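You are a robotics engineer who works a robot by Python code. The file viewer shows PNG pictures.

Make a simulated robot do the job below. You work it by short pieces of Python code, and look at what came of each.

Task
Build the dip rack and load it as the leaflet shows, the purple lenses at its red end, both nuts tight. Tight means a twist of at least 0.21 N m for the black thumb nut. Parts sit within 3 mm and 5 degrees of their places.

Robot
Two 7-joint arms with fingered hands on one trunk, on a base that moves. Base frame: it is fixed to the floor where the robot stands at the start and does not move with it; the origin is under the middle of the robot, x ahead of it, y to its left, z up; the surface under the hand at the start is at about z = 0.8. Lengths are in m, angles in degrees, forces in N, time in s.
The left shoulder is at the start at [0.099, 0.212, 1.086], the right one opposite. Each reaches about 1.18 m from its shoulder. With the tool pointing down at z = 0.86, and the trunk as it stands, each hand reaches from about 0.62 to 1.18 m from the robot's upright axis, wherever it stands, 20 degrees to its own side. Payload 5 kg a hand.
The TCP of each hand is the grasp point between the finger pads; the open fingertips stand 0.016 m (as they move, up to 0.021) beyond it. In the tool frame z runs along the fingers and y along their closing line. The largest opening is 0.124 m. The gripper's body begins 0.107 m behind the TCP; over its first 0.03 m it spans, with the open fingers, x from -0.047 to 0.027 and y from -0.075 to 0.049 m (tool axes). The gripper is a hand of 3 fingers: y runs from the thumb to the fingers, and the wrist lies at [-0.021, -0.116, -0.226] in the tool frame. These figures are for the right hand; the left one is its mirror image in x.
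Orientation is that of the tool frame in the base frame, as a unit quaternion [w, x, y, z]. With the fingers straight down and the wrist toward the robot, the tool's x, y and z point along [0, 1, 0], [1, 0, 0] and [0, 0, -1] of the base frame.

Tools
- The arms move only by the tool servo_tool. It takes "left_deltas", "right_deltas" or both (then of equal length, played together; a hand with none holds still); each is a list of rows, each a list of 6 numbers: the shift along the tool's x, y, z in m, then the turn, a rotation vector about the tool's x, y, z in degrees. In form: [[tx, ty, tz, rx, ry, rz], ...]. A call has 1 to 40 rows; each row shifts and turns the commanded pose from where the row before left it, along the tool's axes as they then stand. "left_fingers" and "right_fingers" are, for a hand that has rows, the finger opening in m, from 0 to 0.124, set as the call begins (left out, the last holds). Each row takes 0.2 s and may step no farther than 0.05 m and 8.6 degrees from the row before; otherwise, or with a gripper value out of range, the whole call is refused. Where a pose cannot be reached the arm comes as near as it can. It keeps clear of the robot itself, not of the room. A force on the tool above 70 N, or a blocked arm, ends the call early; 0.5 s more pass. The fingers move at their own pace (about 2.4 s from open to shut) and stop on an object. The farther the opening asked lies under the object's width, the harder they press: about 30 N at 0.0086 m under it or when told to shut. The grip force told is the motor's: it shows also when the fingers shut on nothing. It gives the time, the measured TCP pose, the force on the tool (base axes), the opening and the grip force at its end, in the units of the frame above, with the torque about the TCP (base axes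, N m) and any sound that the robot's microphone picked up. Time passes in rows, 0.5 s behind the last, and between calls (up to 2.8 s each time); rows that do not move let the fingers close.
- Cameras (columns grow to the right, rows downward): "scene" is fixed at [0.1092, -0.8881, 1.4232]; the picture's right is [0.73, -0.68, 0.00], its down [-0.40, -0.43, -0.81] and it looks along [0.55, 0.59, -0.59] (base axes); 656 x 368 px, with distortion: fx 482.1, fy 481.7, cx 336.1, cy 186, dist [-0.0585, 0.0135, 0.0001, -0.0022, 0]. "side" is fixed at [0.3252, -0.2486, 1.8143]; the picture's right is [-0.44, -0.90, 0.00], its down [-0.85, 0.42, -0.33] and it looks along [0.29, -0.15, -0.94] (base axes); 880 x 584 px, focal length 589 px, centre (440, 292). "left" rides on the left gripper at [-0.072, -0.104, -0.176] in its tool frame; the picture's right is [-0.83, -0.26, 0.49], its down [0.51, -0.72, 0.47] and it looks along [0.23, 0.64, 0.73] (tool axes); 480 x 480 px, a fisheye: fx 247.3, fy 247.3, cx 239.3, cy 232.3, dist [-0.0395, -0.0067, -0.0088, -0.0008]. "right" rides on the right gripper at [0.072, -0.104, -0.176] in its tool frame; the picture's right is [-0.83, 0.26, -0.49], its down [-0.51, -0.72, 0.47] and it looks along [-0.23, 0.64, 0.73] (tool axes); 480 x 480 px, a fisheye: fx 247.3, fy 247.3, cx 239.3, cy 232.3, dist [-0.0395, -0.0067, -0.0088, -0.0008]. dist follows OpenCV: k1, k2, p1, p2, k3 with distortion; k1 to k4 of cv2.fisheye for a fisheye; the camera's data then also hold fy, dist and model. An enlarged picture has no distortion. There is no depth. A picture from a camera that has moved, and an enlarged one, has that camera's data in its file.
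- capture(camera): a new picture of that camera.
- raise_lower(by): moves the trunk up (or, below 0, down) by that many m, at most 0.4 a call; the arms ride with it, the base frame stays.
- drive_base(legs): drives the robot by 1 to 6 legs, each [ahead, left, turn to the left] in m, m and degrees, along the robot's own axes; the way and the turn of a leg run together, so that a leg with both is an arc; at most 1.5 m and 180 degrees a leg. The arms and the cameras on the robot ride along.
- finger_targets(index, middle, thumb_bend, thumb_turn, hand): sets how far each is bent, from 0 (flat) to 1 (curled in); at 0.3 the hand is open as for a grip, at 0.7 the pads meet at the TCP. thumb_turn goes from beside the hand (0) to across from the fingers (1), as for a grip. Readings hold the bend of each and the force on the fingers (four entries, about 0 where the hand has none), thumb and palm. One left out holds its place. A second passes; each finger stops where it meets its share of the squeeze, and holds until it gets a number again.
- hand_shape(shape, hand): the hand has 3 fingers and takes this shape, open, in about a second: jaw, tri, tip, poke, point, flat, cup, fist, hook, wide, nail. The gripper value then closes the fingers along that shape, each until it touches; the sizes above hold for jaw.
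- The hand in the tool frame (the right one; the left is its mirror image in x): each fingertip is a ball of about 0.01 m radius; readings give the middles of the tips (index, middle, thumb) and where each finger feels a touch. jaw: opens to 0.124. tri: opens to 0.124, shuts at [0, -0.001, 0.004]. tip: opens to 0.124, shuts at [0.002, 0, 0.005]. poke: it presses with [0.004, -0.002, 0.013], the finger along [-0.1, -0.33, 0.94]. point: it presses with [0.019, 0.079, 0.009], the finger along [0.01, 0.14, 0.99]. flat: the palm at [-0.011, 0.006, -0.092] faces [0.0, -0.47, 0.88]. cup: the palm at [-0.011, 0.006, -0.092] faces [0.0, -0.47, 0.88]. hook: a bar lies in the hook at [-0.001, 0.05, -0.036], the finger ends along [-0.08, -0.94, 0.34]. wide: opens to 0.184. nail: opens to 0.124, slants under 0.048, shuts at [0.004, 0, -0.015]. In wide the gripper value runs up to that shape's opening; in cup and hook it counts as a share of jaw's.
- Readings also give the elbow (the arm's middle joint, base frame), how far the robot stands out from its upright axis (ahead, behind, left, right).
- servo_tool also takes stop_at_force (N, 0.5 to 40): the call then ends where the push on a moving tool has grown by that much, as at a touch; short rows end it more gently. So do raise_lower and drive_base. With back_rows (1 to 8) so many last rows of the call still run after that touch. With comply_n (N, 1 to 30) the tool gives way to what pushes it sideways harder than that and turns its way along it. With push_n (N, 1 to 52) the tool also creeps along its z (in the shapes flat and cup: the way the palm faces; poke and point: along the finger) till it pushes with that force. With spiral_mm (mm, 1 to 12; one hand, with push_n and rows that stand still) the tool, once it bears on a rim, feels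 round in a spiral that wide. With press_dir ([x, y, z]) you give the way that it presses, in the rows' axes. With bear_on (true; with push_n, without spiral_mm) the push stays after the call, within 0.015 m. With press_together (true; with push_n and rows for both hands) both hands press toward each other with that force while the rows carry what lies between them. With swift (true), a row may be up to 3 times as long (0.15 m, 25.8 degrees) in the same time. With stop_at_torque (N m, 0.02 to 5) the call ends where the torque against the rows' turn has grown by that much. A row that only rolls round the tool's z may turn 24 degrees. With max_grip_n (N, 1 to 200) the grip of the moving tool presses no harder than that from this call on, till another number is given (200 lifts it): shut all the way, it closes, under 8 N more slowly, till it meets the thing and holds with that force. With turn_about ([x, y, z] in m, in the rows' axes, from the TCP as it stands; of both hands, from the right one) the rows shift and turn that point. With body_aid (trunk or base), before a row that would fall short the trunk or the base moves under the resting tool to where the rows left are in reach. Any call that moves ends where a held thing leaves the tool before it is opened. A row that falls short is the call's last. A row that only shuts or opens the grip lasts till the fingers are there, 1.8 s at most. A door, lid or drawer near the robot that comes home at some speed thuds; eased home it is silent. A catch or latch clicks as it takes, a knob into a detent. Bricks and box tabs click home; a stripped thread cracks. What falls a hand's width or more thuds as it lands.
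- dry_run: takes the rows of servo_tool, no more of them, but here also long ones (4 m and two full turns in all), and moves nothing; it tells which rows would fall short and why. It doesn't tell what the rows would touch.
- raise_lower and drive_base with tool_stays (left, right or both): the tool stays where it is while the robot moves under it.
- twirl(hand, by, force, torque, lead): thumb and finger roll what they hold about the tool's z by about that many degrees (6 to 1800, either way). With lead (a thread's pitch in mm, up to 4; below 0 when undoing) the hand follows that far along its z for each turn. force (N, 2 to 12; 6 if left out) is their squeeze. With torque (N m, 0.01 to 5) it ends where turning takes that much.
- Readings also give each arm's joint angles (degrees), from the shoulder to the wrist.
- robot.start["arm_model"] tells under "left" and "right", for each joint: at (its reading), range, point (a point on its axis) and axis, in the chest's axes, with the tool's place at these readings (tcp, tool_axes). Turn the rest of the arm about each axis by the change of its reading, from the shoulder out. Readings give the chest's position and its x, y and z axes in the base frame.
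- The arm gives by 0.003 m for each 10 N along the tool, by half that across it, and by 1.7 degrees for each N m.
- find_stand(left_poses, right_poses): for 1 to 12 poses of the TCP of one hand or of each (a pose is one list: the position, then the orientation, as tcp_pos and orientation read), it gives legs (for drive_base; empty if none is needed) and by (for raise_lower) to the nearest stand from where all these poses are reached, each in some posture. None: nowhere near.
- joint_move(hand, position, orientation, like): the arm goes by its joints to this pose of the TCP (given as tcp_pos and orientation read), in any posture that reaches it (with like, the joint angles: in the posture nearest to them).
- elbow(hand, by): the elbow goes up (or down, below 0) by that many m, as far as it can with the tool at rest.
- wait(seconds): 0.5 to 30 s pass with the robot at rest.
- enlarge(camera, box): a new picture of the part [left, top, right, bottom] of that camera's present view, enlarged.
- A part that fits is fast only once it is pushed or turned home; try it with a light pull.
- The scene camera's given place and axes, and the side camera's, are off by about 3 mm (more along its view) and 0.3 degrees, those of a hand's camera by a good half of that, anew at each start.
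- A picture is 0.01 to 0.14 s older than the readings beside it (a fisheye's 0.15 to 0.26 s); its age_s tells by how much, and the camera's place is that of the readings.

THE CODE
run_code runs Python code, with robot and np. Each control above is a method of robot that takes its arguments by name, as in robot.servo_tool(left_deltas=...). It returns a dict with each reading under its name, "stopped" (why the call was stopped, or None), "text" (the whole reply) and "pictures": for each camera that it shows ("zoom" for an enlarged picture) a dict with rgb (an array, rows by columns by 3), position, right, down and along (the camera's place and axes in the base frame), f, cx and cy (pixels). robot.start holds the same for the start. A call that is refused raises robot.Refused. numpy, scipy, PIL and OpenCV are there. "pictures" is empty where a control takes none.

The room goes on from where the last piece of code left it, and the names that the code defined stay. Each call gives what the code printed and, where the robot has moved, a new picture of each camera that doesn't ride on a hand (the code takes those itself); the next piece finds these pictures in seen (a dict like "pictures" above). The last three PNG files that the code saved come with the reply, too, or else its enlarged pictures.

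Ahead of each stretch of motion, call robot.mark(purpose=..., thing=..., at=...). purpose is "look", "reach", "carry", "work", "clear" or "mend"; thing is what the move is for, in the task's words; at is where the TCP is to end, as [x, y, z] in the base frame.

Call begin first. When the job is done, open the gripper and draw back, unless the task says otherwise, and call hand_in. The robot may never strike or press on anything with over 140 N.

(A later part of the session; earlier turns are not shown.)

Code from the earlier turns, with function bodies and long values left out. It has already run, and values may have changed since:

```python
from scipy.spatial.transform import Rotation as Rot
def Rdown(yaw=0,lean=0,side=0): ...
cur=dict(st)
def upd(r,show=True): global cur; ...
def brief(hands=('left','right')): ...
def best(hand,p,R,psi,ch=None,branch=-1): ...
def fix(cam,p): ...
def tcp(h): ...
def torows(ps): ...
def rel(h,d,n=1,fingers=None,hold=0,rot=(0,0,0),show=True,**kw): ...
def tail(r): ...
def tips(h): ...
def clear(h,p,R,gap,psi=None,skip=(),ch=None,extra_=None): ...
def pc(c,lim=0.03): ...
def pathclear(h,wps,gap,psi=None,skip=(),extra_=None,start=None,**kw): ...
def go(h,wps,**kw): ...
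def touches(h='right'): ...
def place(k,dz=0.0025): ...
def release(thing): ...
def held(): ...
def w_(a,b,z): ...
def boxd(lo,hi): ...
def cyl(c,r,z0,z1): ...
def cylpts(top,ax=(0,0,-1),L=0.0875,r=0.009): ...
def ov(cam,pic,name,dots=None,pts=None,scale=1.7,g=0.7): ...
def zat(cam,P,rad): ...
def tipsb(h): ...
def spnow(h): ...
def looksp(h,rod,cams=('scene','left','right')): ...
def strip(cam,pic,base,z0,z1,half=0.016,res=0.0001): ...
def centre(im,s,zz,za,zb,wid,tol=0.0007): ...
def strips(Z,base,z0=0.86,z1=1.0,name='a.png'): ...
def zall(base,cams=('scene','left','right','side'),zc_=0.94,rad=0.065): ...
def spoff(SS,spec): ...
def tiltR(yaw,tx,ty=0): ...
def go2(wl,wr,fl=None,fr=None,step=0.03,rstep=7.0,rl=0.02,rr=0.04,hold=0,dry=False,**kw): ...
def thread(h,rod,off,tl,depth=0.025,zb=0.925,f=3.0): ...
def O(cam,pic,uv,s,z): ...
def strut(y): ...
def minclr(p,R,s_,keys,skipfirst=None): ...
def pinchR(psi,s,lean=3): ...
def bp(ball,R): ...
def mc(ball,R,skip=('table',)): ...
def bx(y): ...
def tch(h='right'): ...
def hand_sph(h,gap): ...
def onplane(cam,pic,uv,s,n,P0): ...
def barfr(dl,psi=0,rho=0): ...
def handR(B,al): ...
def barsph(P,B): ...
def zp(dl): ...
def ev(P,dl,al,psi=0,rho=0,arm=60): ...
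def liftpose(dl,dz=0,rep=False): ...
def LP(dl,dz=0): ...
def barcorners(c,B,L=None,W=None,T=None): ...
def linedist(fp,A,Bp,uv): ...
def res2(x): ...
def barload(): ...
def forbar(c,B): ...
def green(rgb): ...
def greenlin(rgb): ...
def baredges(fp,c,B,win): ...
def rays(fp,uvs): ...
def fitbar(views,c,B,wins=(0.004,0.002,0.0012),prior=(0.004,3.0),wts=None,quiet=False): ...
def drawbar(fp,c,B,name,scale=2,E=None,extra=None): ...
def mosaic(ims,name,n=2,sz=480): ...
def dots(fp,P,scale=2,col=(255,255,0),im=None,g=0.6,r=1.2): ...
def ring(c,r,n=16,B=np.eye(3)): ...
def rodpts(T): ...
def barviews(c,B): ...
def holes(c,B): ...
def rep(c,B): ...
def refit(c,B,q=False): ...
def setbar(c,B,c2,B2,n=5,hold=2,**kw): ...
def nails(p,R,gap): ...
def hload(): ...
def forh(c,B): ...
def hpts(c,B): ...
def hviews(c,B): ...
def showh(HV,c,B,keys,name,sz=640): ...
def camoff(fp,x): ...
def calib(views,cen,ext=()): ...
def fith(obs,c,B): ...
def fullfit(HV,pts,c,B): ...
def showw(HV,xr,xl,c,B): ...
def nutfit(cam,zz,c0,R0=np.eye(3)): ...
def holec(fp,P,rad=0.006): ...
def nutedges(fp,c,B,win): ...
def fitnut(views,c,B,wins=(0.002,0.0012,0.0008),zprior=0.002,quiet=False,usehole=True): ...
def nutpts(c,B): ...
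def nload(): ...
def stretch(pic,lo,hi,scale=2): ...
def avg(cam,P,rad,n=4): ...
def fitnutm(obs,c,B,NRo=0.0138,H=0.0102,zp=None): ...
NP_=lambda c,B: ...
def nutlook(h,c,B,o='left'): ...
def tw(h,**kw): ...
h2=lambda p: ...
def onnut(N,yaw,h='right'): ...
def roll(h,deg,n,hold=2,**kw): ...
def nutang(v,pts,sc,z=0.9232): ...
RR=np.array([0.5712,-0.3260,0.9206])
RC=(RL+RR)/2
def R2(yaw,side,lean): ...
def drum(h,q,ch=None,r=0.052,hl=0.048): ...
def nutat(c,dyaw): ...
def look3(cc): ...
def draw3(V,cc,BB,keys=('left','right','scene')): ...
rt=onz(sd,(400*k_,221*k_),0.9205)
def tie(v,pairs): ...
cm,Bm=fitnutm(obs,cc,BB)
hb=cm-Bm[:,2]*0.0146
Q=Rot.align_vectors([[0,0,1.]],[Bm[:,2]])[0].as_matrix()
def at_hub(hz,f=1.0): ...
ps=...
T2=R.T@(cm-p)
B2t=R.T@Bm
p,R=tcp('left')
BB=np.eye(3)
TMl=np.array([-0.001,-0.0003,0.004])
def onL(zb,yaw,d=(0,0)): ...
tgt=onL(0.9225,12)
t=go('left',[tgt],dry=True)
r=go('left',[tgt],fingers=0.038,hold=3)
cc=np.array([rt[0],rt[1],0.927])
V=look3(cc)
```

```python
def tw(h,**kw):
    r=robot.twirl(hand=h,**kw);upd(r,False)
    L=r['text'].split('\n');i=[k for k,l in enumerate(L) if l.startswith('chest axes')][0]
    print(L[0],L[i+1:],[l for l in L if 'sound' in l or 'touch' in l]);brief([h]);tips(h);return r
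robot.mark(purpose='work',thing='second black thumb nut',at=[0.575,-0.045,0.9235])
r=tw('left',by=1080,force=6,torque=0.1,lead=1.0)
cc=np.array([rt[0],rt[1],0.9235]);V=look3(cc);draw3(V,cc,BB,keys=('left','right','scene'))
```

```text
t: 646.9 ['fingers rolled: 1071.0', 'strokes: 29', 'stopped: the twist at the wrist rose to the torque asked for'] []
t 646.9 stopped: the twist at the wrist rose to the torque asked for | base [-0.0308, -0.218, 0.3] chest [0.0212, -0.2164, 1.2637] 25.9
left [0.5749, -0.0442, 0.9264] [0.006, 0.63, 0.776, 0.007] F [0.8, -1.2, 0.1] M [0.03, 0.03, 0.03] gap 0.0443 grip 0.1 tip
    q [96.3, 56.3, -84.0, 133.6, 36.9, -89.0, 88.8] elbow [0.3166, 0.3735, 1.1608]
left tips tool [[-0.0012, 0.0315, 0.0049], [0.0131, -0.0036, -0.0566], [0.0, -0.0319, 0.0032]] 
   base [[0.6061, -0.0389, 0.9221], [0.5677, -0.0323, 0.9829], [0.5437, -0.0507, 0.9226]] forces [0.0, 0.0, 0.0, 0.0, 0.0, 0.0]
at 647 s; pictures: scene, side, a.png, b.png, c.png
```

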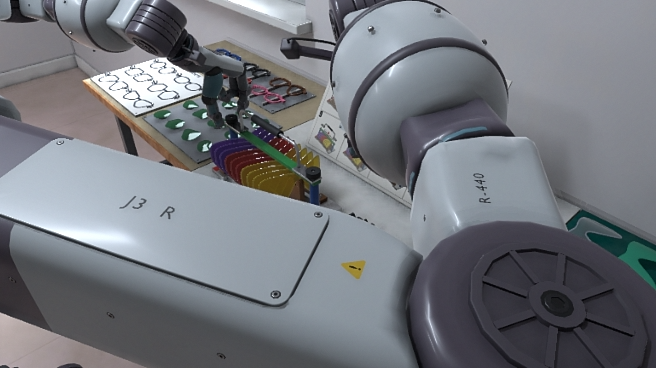

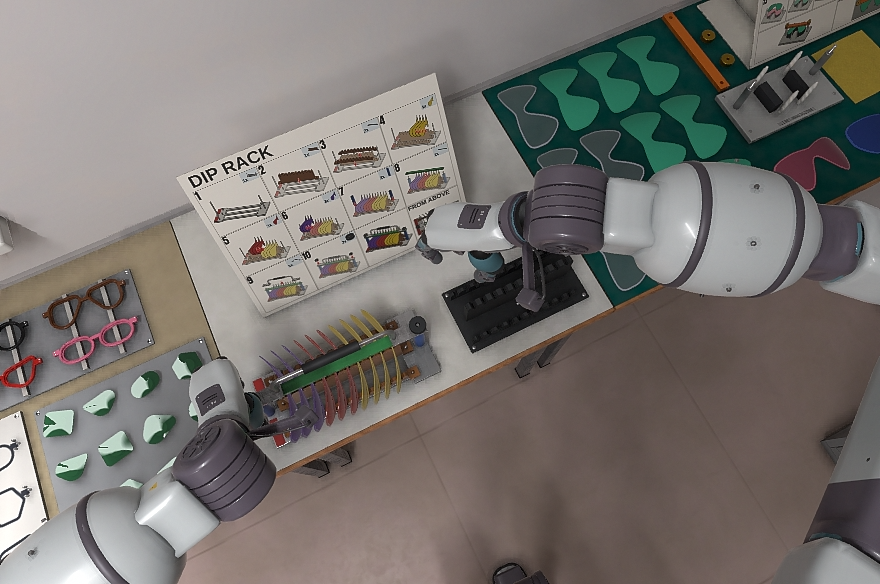

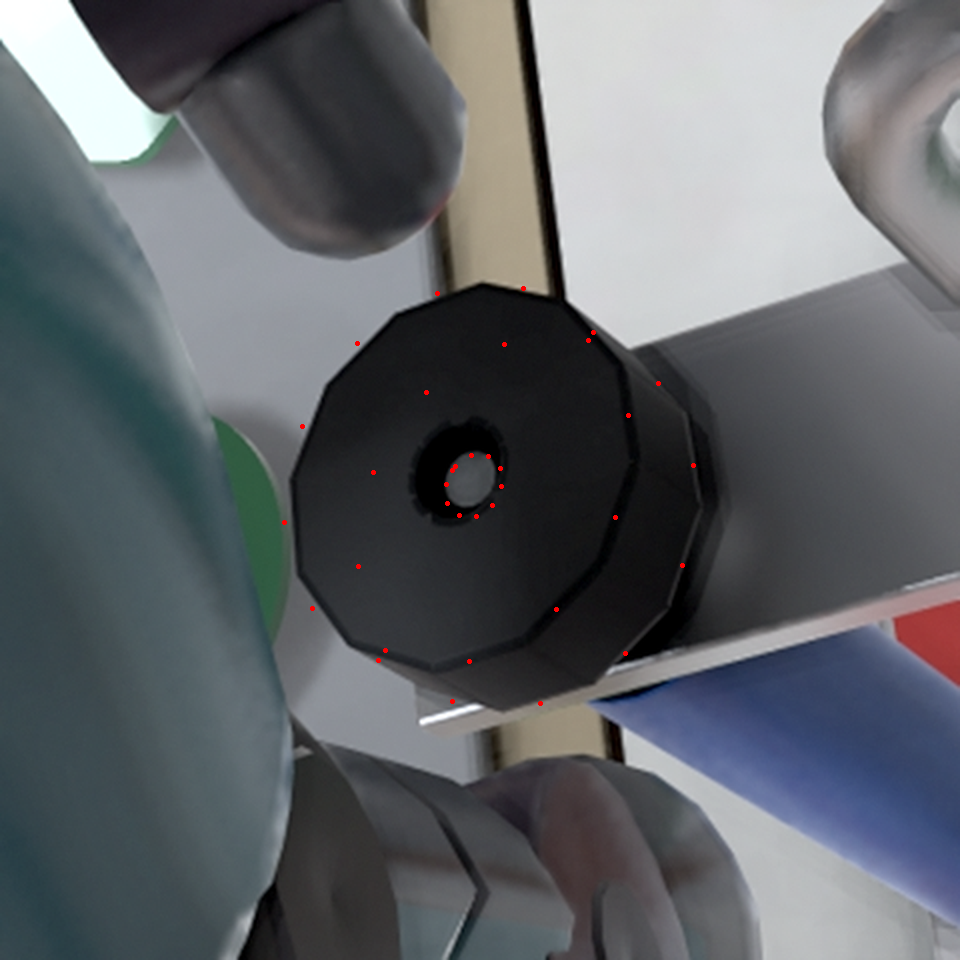

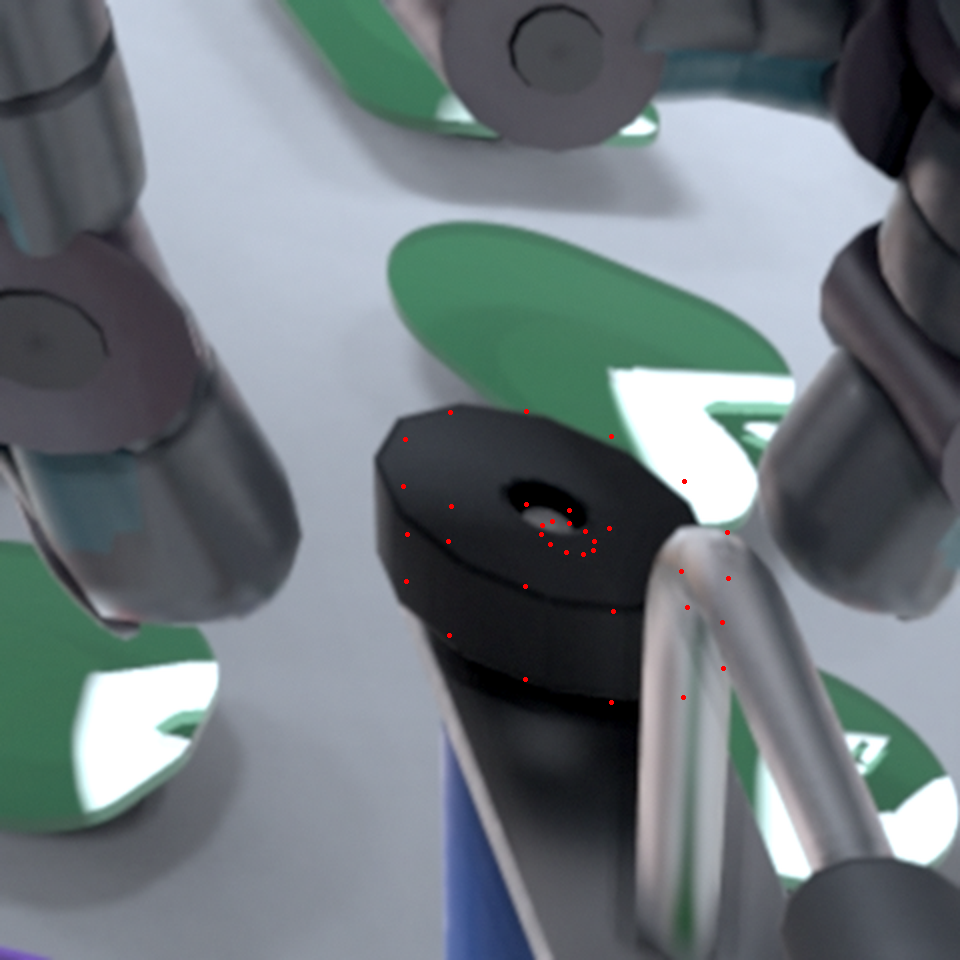

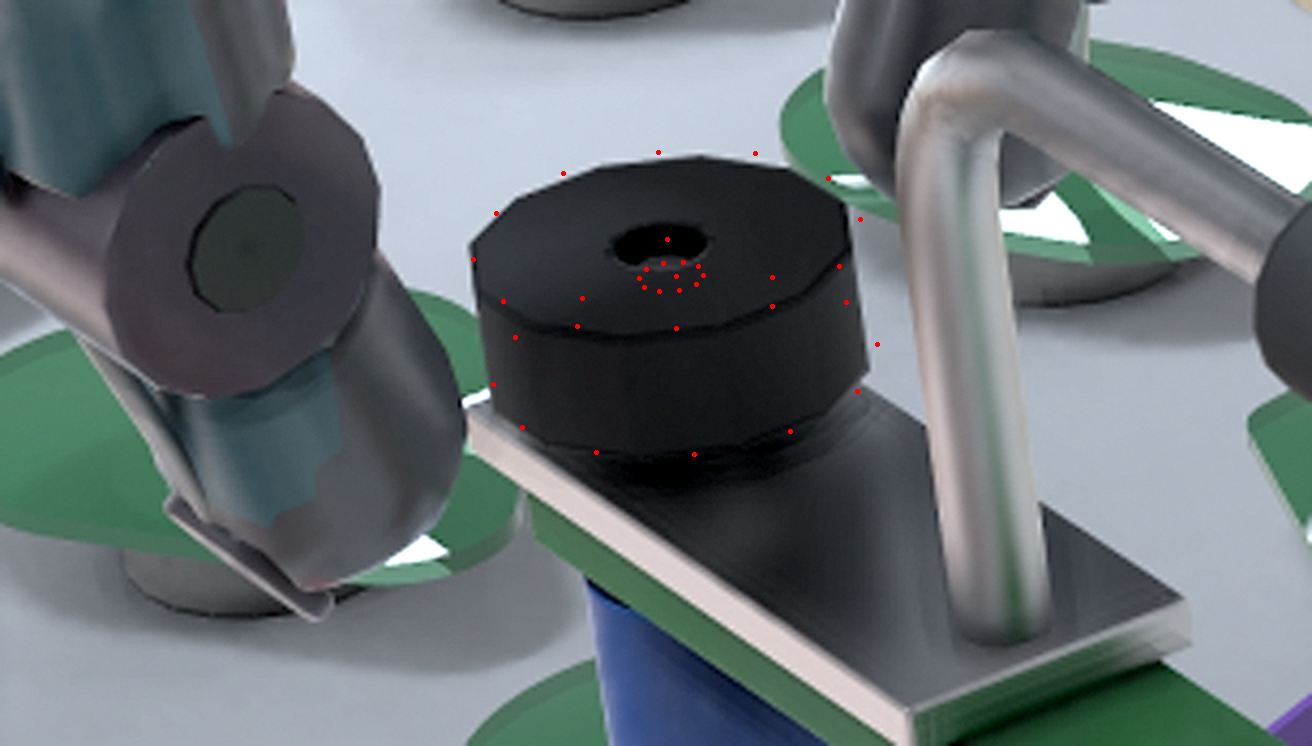

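```python
p,R=tcp('left')
pm=p+R@TMl;print(pm.round(4))
Rg=Rdown(24,1.0);tg=np.array([0.5750,-0.0453,0.9190])-Rg@TMl
r=go('left',[(tg,Rg)],fingers=0.034,n=3,max_grip_n=200);tips('left')
r=rel('left',[0,0,0],n=1,fingers=0.0,hold=5);tips('left');print(touches('left'))
refR=avg('side',RR,0.02,2);ref_l=avg('left',cc,0.022,3)
stretch(ref_l,3,80,2).save('a.png')
```

```text
[ 0.5749 -0.0452  0.9224]
t 647.9 stopped: None | base [-0.0308, -0.218, 0.3] chest [0.0202, -0.2159, 1.2621] 25.9
left [0.5749, -0.043, 0.923] [0.005, 0.541, 0.841, 0.009] F [0.3, 1.2, -0.1] M [-0.03, 0.01, -0.04] gap 0.0347 grip 0.0 tip
    q [95.8, 52.5, -83.8, 132.6, 36.8, -99.1, 100.1] elbow [0.3377, 0.3564, 1.1471]
left tips tool [[-0.0015, 0.0245, 0.005], [0.0127, -0.0044, -0.058], [-0.0003, -0.0276, 0.0022]] 
   base [[0.5979, -0.0342, 0.9185], [0.5646, -0.0338, 0.9809], [0.55, -0.0547, 0.9202]] forces [0.1, 0.1, 0.1, 0.0, 0.0, 0.0]
t 650.1 stopped: None | base [-0.0308, -0.2179, 0.3] chest [0.02, -0.2157, 1.2622] 25.9
left [0.5739, -0.0421, 0.9224] [0.005, 0.542, 0.841, 0.011] F [-1.5, 2.7, 0.2] M [0.05, -0.03, 0.04] gap 0.0194 grip 30.1 tip
    q [95.8, 52.5, -83.9, 132.6, 36.7, -99.3, 100.2] elbow [0.34, 0.3526, 1.1471]
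   >> ['left_mean force: [-0.5, 1.44, 0.08]', 'left_touch: [[-0.0041, 0.0132, 0.005], -, [-0.0023, -0.0129, 0.0032]]', 'right_mean force: [-0.14, -0.11, 0.17]']
left tips tool [[-0.0051, 0.0186, 0.0051], [0.0137, -0.0032, -0.0711], [0.0002, -0.0203, 0.0032]] 
   base [[0.593, -0.039, 0.9177], [0.5639, -0.0319, 0.9935], [0.5554, -0.0503, 0.9187]] forces [25.6, 0.0, 0.0, 0.0, 26.8, 0.0]
[[-0.0041, 0.0132, 0.005], None, [-0.0023, -0.0129, 0.0032]]
at 650 s; pictures: scene, side, a.png
```

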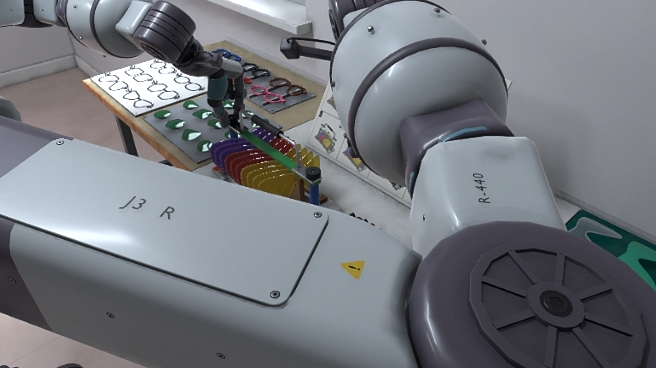

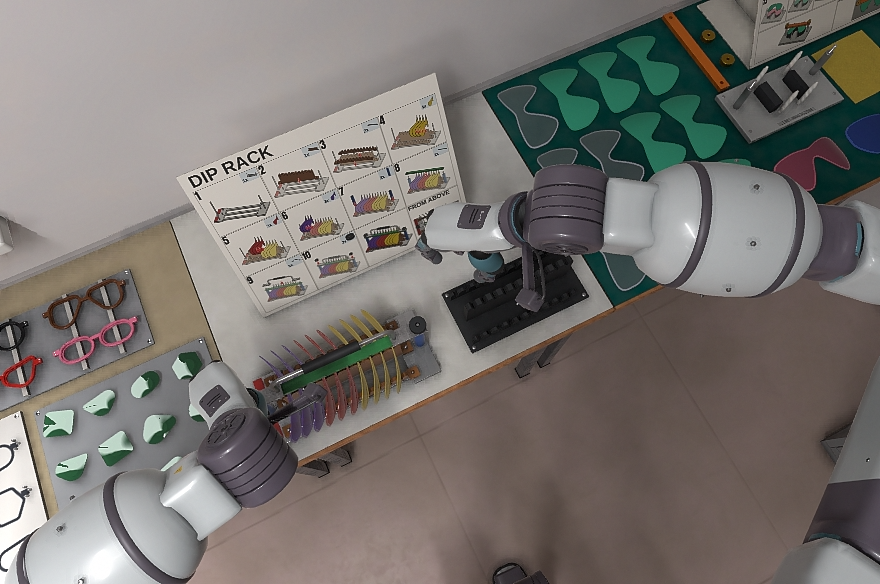

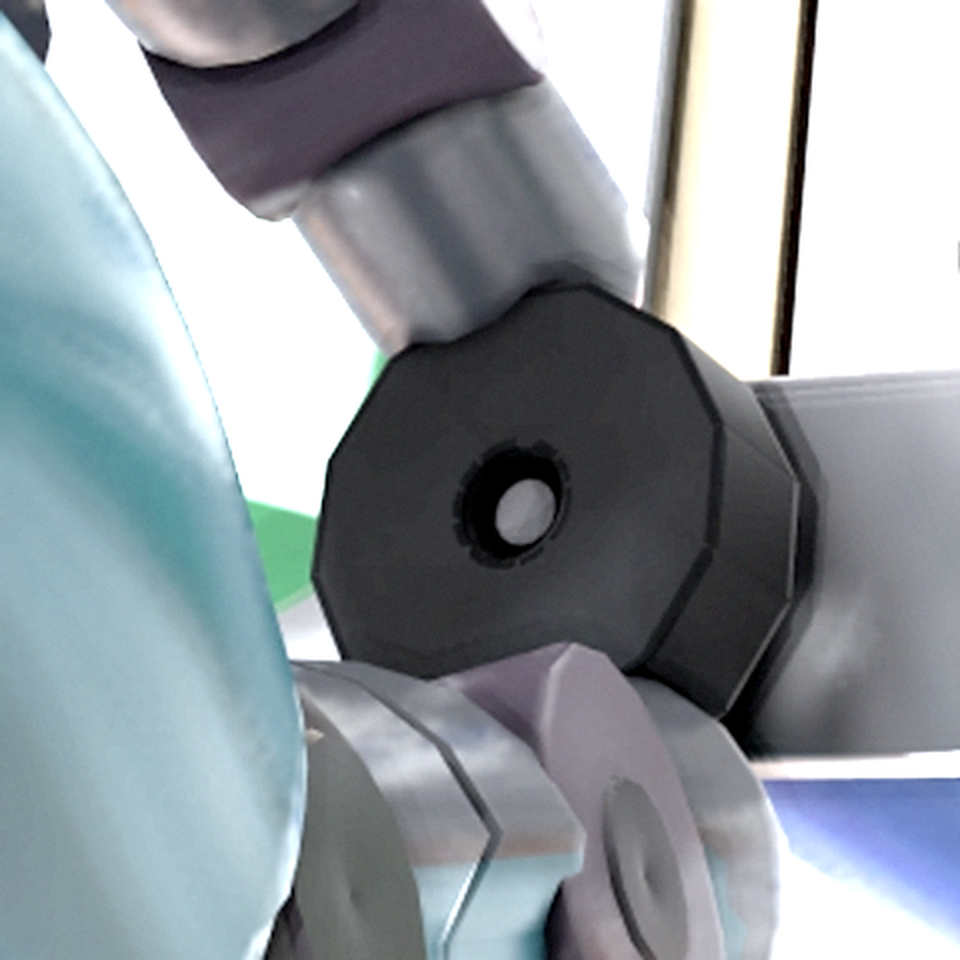

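```python
def rollL(deg,n,hold=2,**kw):
    r=robot.servo_tool(left_deltas=[[0,0,0,0,0,deg/n]]*n+[[0.]*6]*hold,turn_about=[-0.0022,0.0,0.004],**kw);upd(r,False)
    brief(['left']);tail(r);p,R=tcp('left');print('yaw',round(np.degrees(np.arctan2(R[1,1],R[0,1])),1),'forces',cur['left_finger forces'],cur['left_fingertips']);return r
nutang(fix('left',ref_l),[(585,285),(678,334),(719,425),(713,545),(313,580),(330,462),(393,358)],2)
r=rollL(44,16,stop_at_torque=0.24)
R3=avg('side',RR,0.02,2);l3=avg('left',cc,0.022,3)
stretch(l3,3,80,2).save('a.png');mosaic([stretch(refR,10,220,1),stretch(R3,10,220,1)],'b.png',2,660)
```

```text
c [ 0.5756 -0.0465  0.0139] angles mod 30 [16.1 14.  16.  16.2 16.1 15.1 14.4]
t 654.7 stopped: stopped in row 15 (left hand): the torque grew by the amount asked; the commanded pose is now the measured one | base [-0.0309, -0.218, 0.3] chest [0.0197, -0.2161, 1.2626] 25.9
left [0.5758, -0.0428, 0.9219] [0.0, 0.779, 0.627, 0.012] F [-1.2, 3.3, 0.3] M [0.02, 0.01, 0.25] gap 0.0194 grip 29.8 tip
    q [97.1, 62.2, -84.9, 132.2, 41.6, -69.3, 64.3] elbow [0.2775, 0.4013, 1.1747]
   >> ['stopped in row 15 (left hand): the torque grew by the amount asked; the commanded pose is now the measured one', 'left_touch: [[-0.0052, 0.0129, 0.0048], -, [-0.0052, -0.0128, 0.003]]']
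yaw -12.3 forces [27.0, 0.0, 0.0, 0.0, 28.6, 0.0] [[-0.0051, 0.0186, 0.0051], [0.0137, -0.0032, -0.0711], [-0.0047, -0.0216, 0.0031]]
at 655 s; pictures: scene, side, a.png, b.png
```

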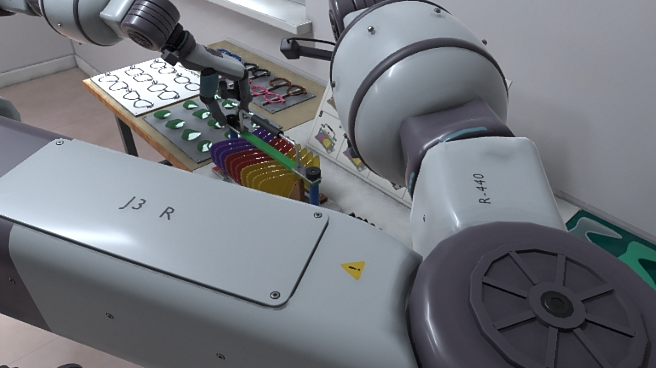

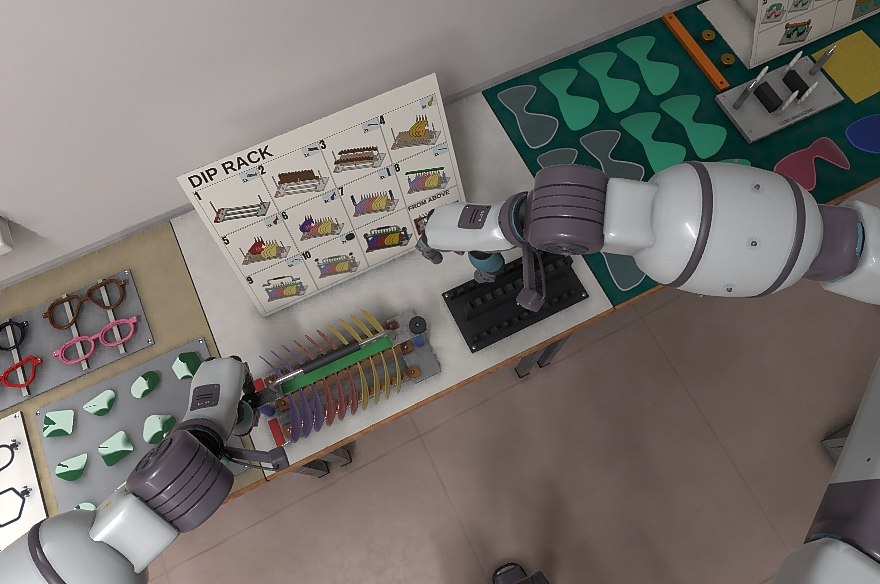

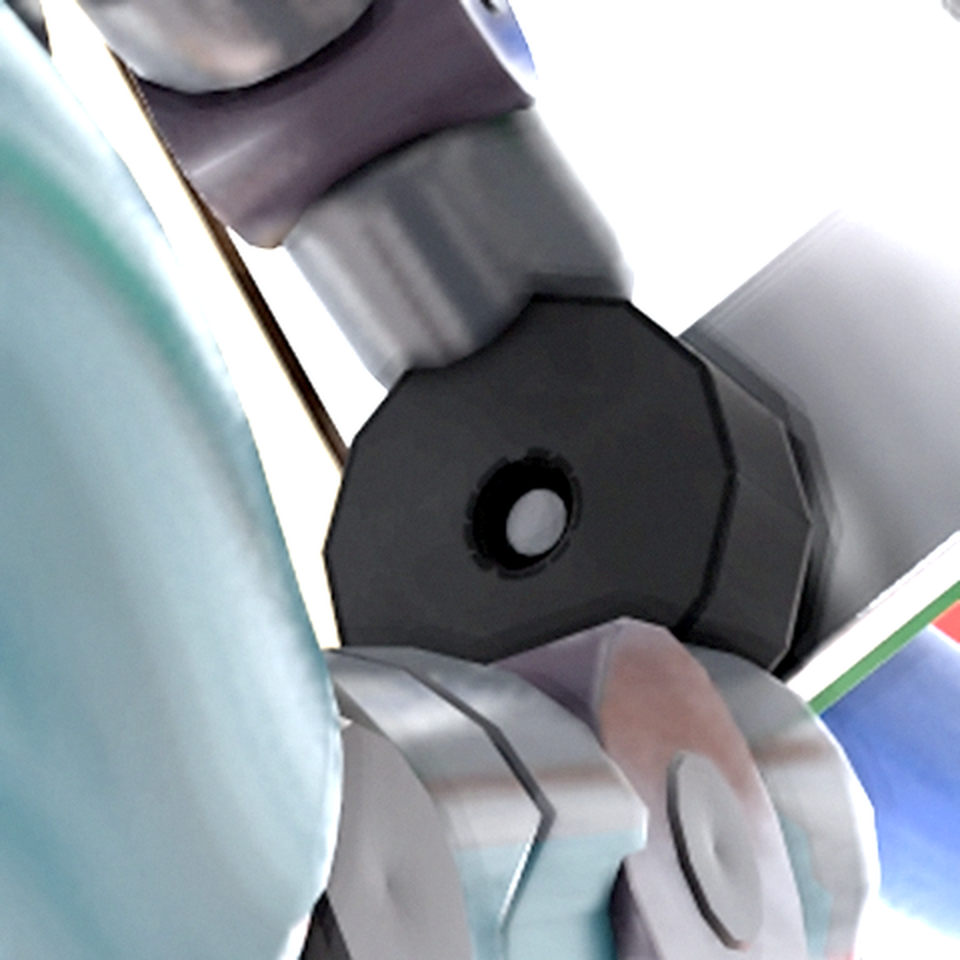

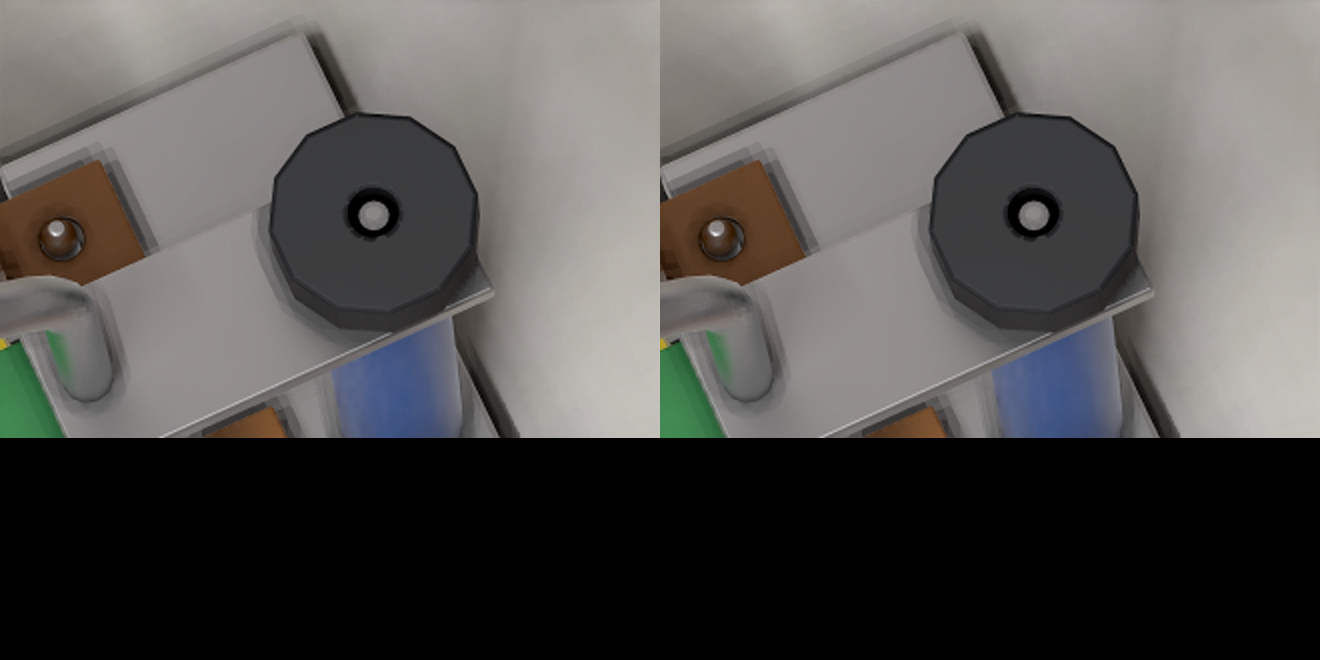

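```python
nutang(fix('left',l3),[(630,299),(707,362),(733,470),(710,585),(324,553),(353,440)],2)
r=rollL(9,6,stop_at_torque=0.06)
R4=avg('side',RR,0.02,2);l4=avg('left',cc,0.022,3)
stretch(l4,3,80,2).save('a.png');mosaic([stretch(refR,10,220,1),stretch(R4,10,220,1)],'b.png',2,660)
```

```text
c [ 0.5746 -0.0468  0.0138] angles mod 30 [28.1 28.2 28.6  0.5  0.3  0.6]
t 656.1 stopped: stopped in row 4 (left hand): the torque grew by the amount asked; the commanded pose is now the measured one | base [-0.0308, -0.218, 0.3] chest [0.02, -0.2161, 1.2626] 25.9
left [0.5759, -0.0428, 0.9219] [0.0, 0.802, 0.597, 0.015] F [-1.5, 0.7, 0.1] M [0.02, -0.04, 0.27] gap 0.0194 grip 30.4 tip
    q [97.2, 63.0, -84.9, 131.9, 42.9, -66.3, 59.6] elbow [0.2742, 0.4064, 1.1784]
   >> ['stopped in row 4 (left hand): the torque grew by the amount asked; the commanded pose is now the measured one', 'left_touch: [[-0.005, 0.0124, 0.0054], -, [-0.0043, -0.0134, 0.0026]]']
yaw -16.7 forces [28.1, 0.1, 0.1, 0.1, 28.6, 0.0] [[-0.0051, 0.0186, 0.0051], [0.0137, -0.0032, -0.0711], [-0.0045, -0.0207, 0.0028]]
at 656 s; pictures: scene, side, a.png, b.png
```

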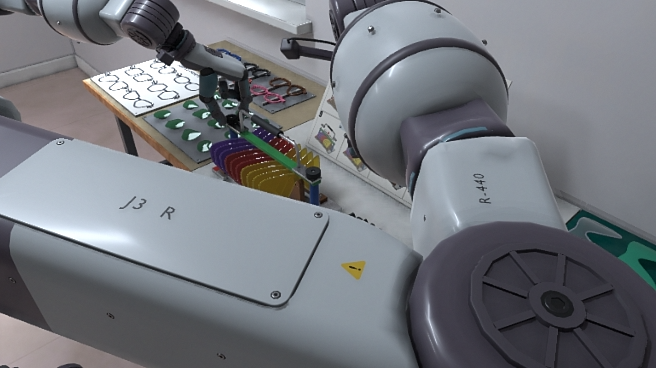

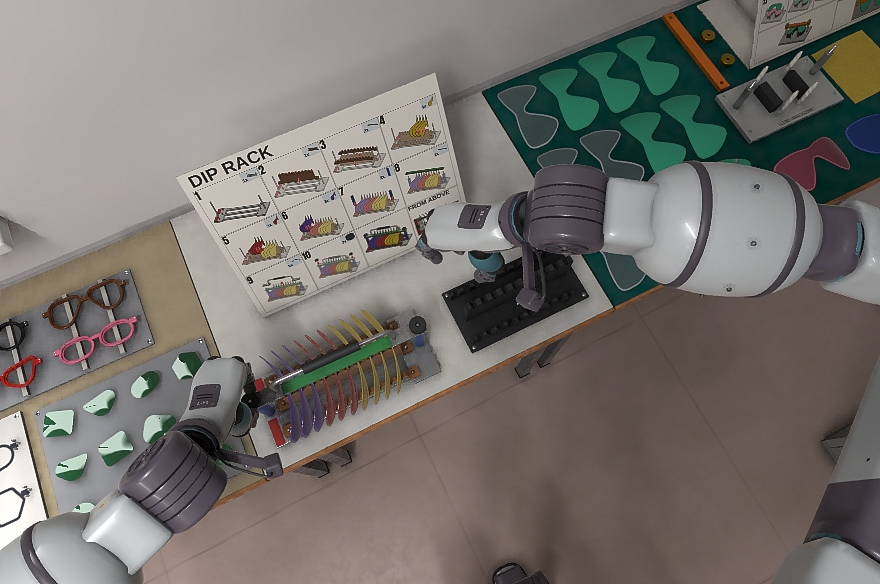

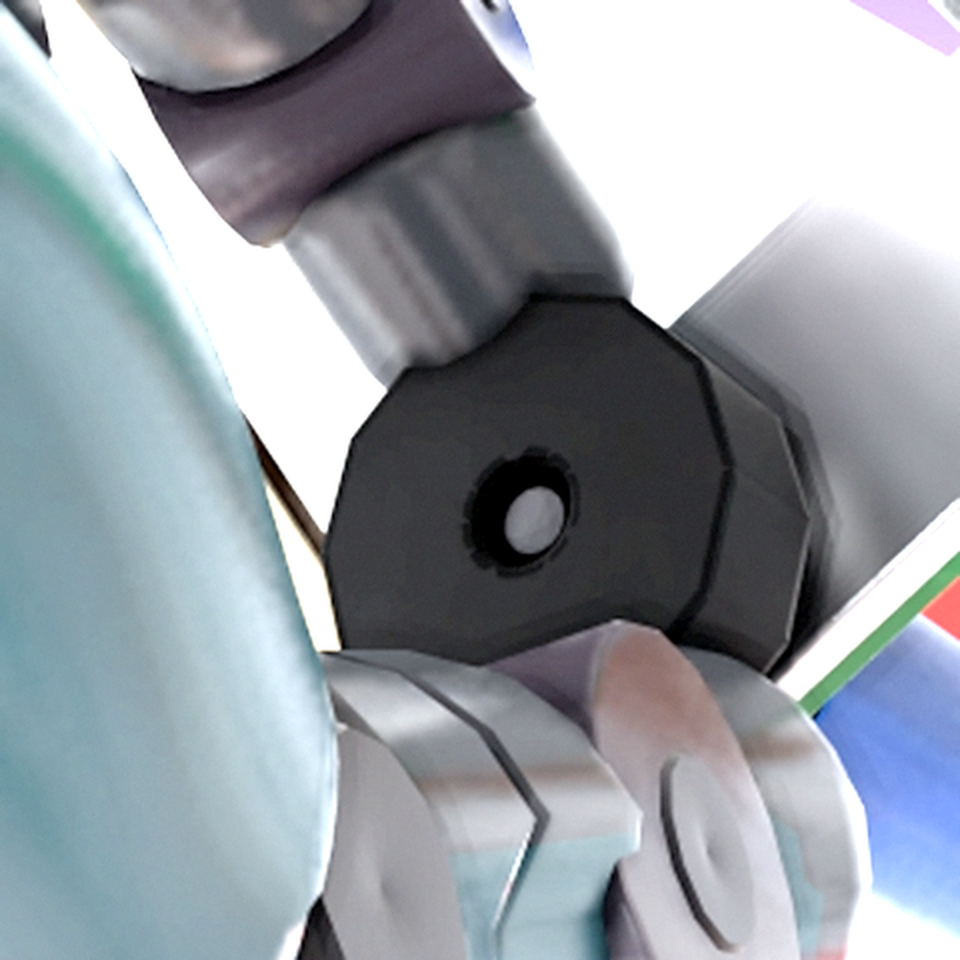

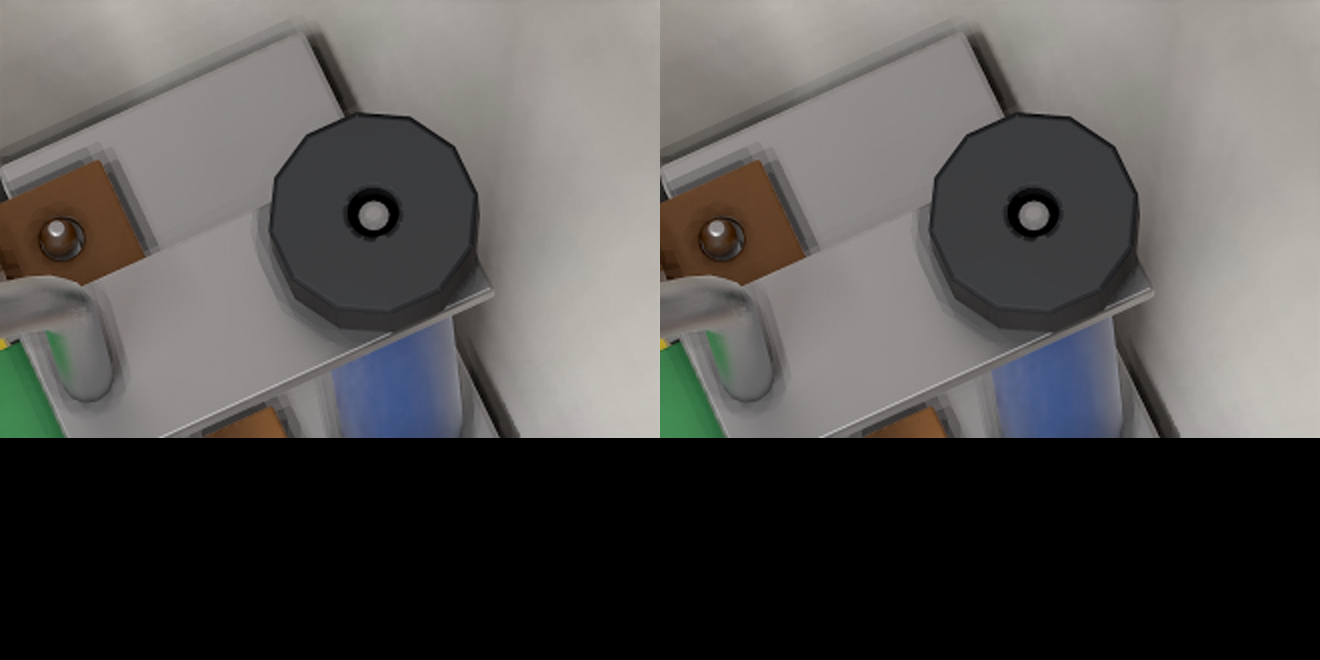

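```python
END=np.array([0.60,0.07,1.03])
robot.mark(purpose='clear',thing='second black thumb nut',at=[float(x) for x in END])
r=rel('left',[0,0,0],n=1,fingers=0.052,hold=3);tips('left')
assert max(cur['left_finger forces'])<0.6 and cur['left_finger_gap']>0.04
p,R=tcp('left')
wps=[(p+[0,0.002,0.05],R),(END,Rdown(-45,3))]
pathclear('left',wps,0.052,psi=85,round_=0.02)
t=go('left',wps,dry=True,round_=0.02);assert 'every row' in t
r=go('left',wps,round_=0.02,hold=3)
z1=avg('side',RC-[0,0,0.04],0.13,3);stretch(z1,0,220,2).save('a.png')
z2=avg('scene',RC-[0,0,0.03],0.11,3);stretch(z2,0,200,2).save('b.png')
z3=avg('side',[0.775,-0.36,0.87],0.11,3);stretch(z3,0,230,2).save('c.png')
```

```text
t 658.3 stopped: None | base [-0.0308, -0.218, 0.3] chest [0.02, -0.216, 1.2626] 25.9
left [0.576, -0.0427, 0.922] [-0.001, 0.804, 0.594, 0.016] F [0.7, 0.0, -0.2] M [0.02, -0.01, 0.0] gap 0.0528 grip 0.0 tip
    q [97.3, 63.0, -84.9, 131.8, 43.3, -65.9, 59.0] elbow [0.2782, 0.4066, 1.1807]
   >> ['left_mean force: [-0.01, -0.14, 0.02]', 'right_mean force: [-0.03, -0.03, 0.13]']
left tips tool [[0.0001, 0.0343, 0.0054], [0.0125, -0.0036, -0.0568], [-0.0001, -0.0371, 0.0026]] 
   base [[0.6089, -0.0526, 0.9172], [0.5748, -0.0309, 0.979], [0.5406, -0.0318, 0.9188]] forces [0.0, 0.0, 0.0, 0.0, 0.1, 0.0]
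foot 13(thumb0.0@0), bar 16(thumb0.0@0), rods 21(thumb0.0@0), spL 22(thumb0.0@0), lenses 24(index0.0@0), handle 34(index1.8@0)
8 every row is in reach
left fingertips at the last pose, as now bent (base frame): [[0.626, 0.046, 1.027], [0.605, 0.085, 1.087], [0.574, 0.096, 1.026]]
t 660.6 stopped: None | base [-0.0308, -0.218, 0.3] chest [0.0202, -0.2161, 1.2619] 26.0
left [0.6003, 0.0707, 1.0301] [0.025, 0.924, 0.383, 0.009] F [0.2, -0.6, -0.5] M [0.01, 0.0, 0.03] gap 0.053 grip 0.0 tip
    q [105.1, 76.8, -78.4, 120.4, 89.8, -52.0, -2.1] elbow [0.1786, 0.4554, 1.2339]
   >> ['left_mean force: [-0.17, 0.26, 0.07]', 'right_mean force: [-0.42, 0.0, -0.06]']
at 661 s; pictures: scene, side, a.png, b.png, c.png
```

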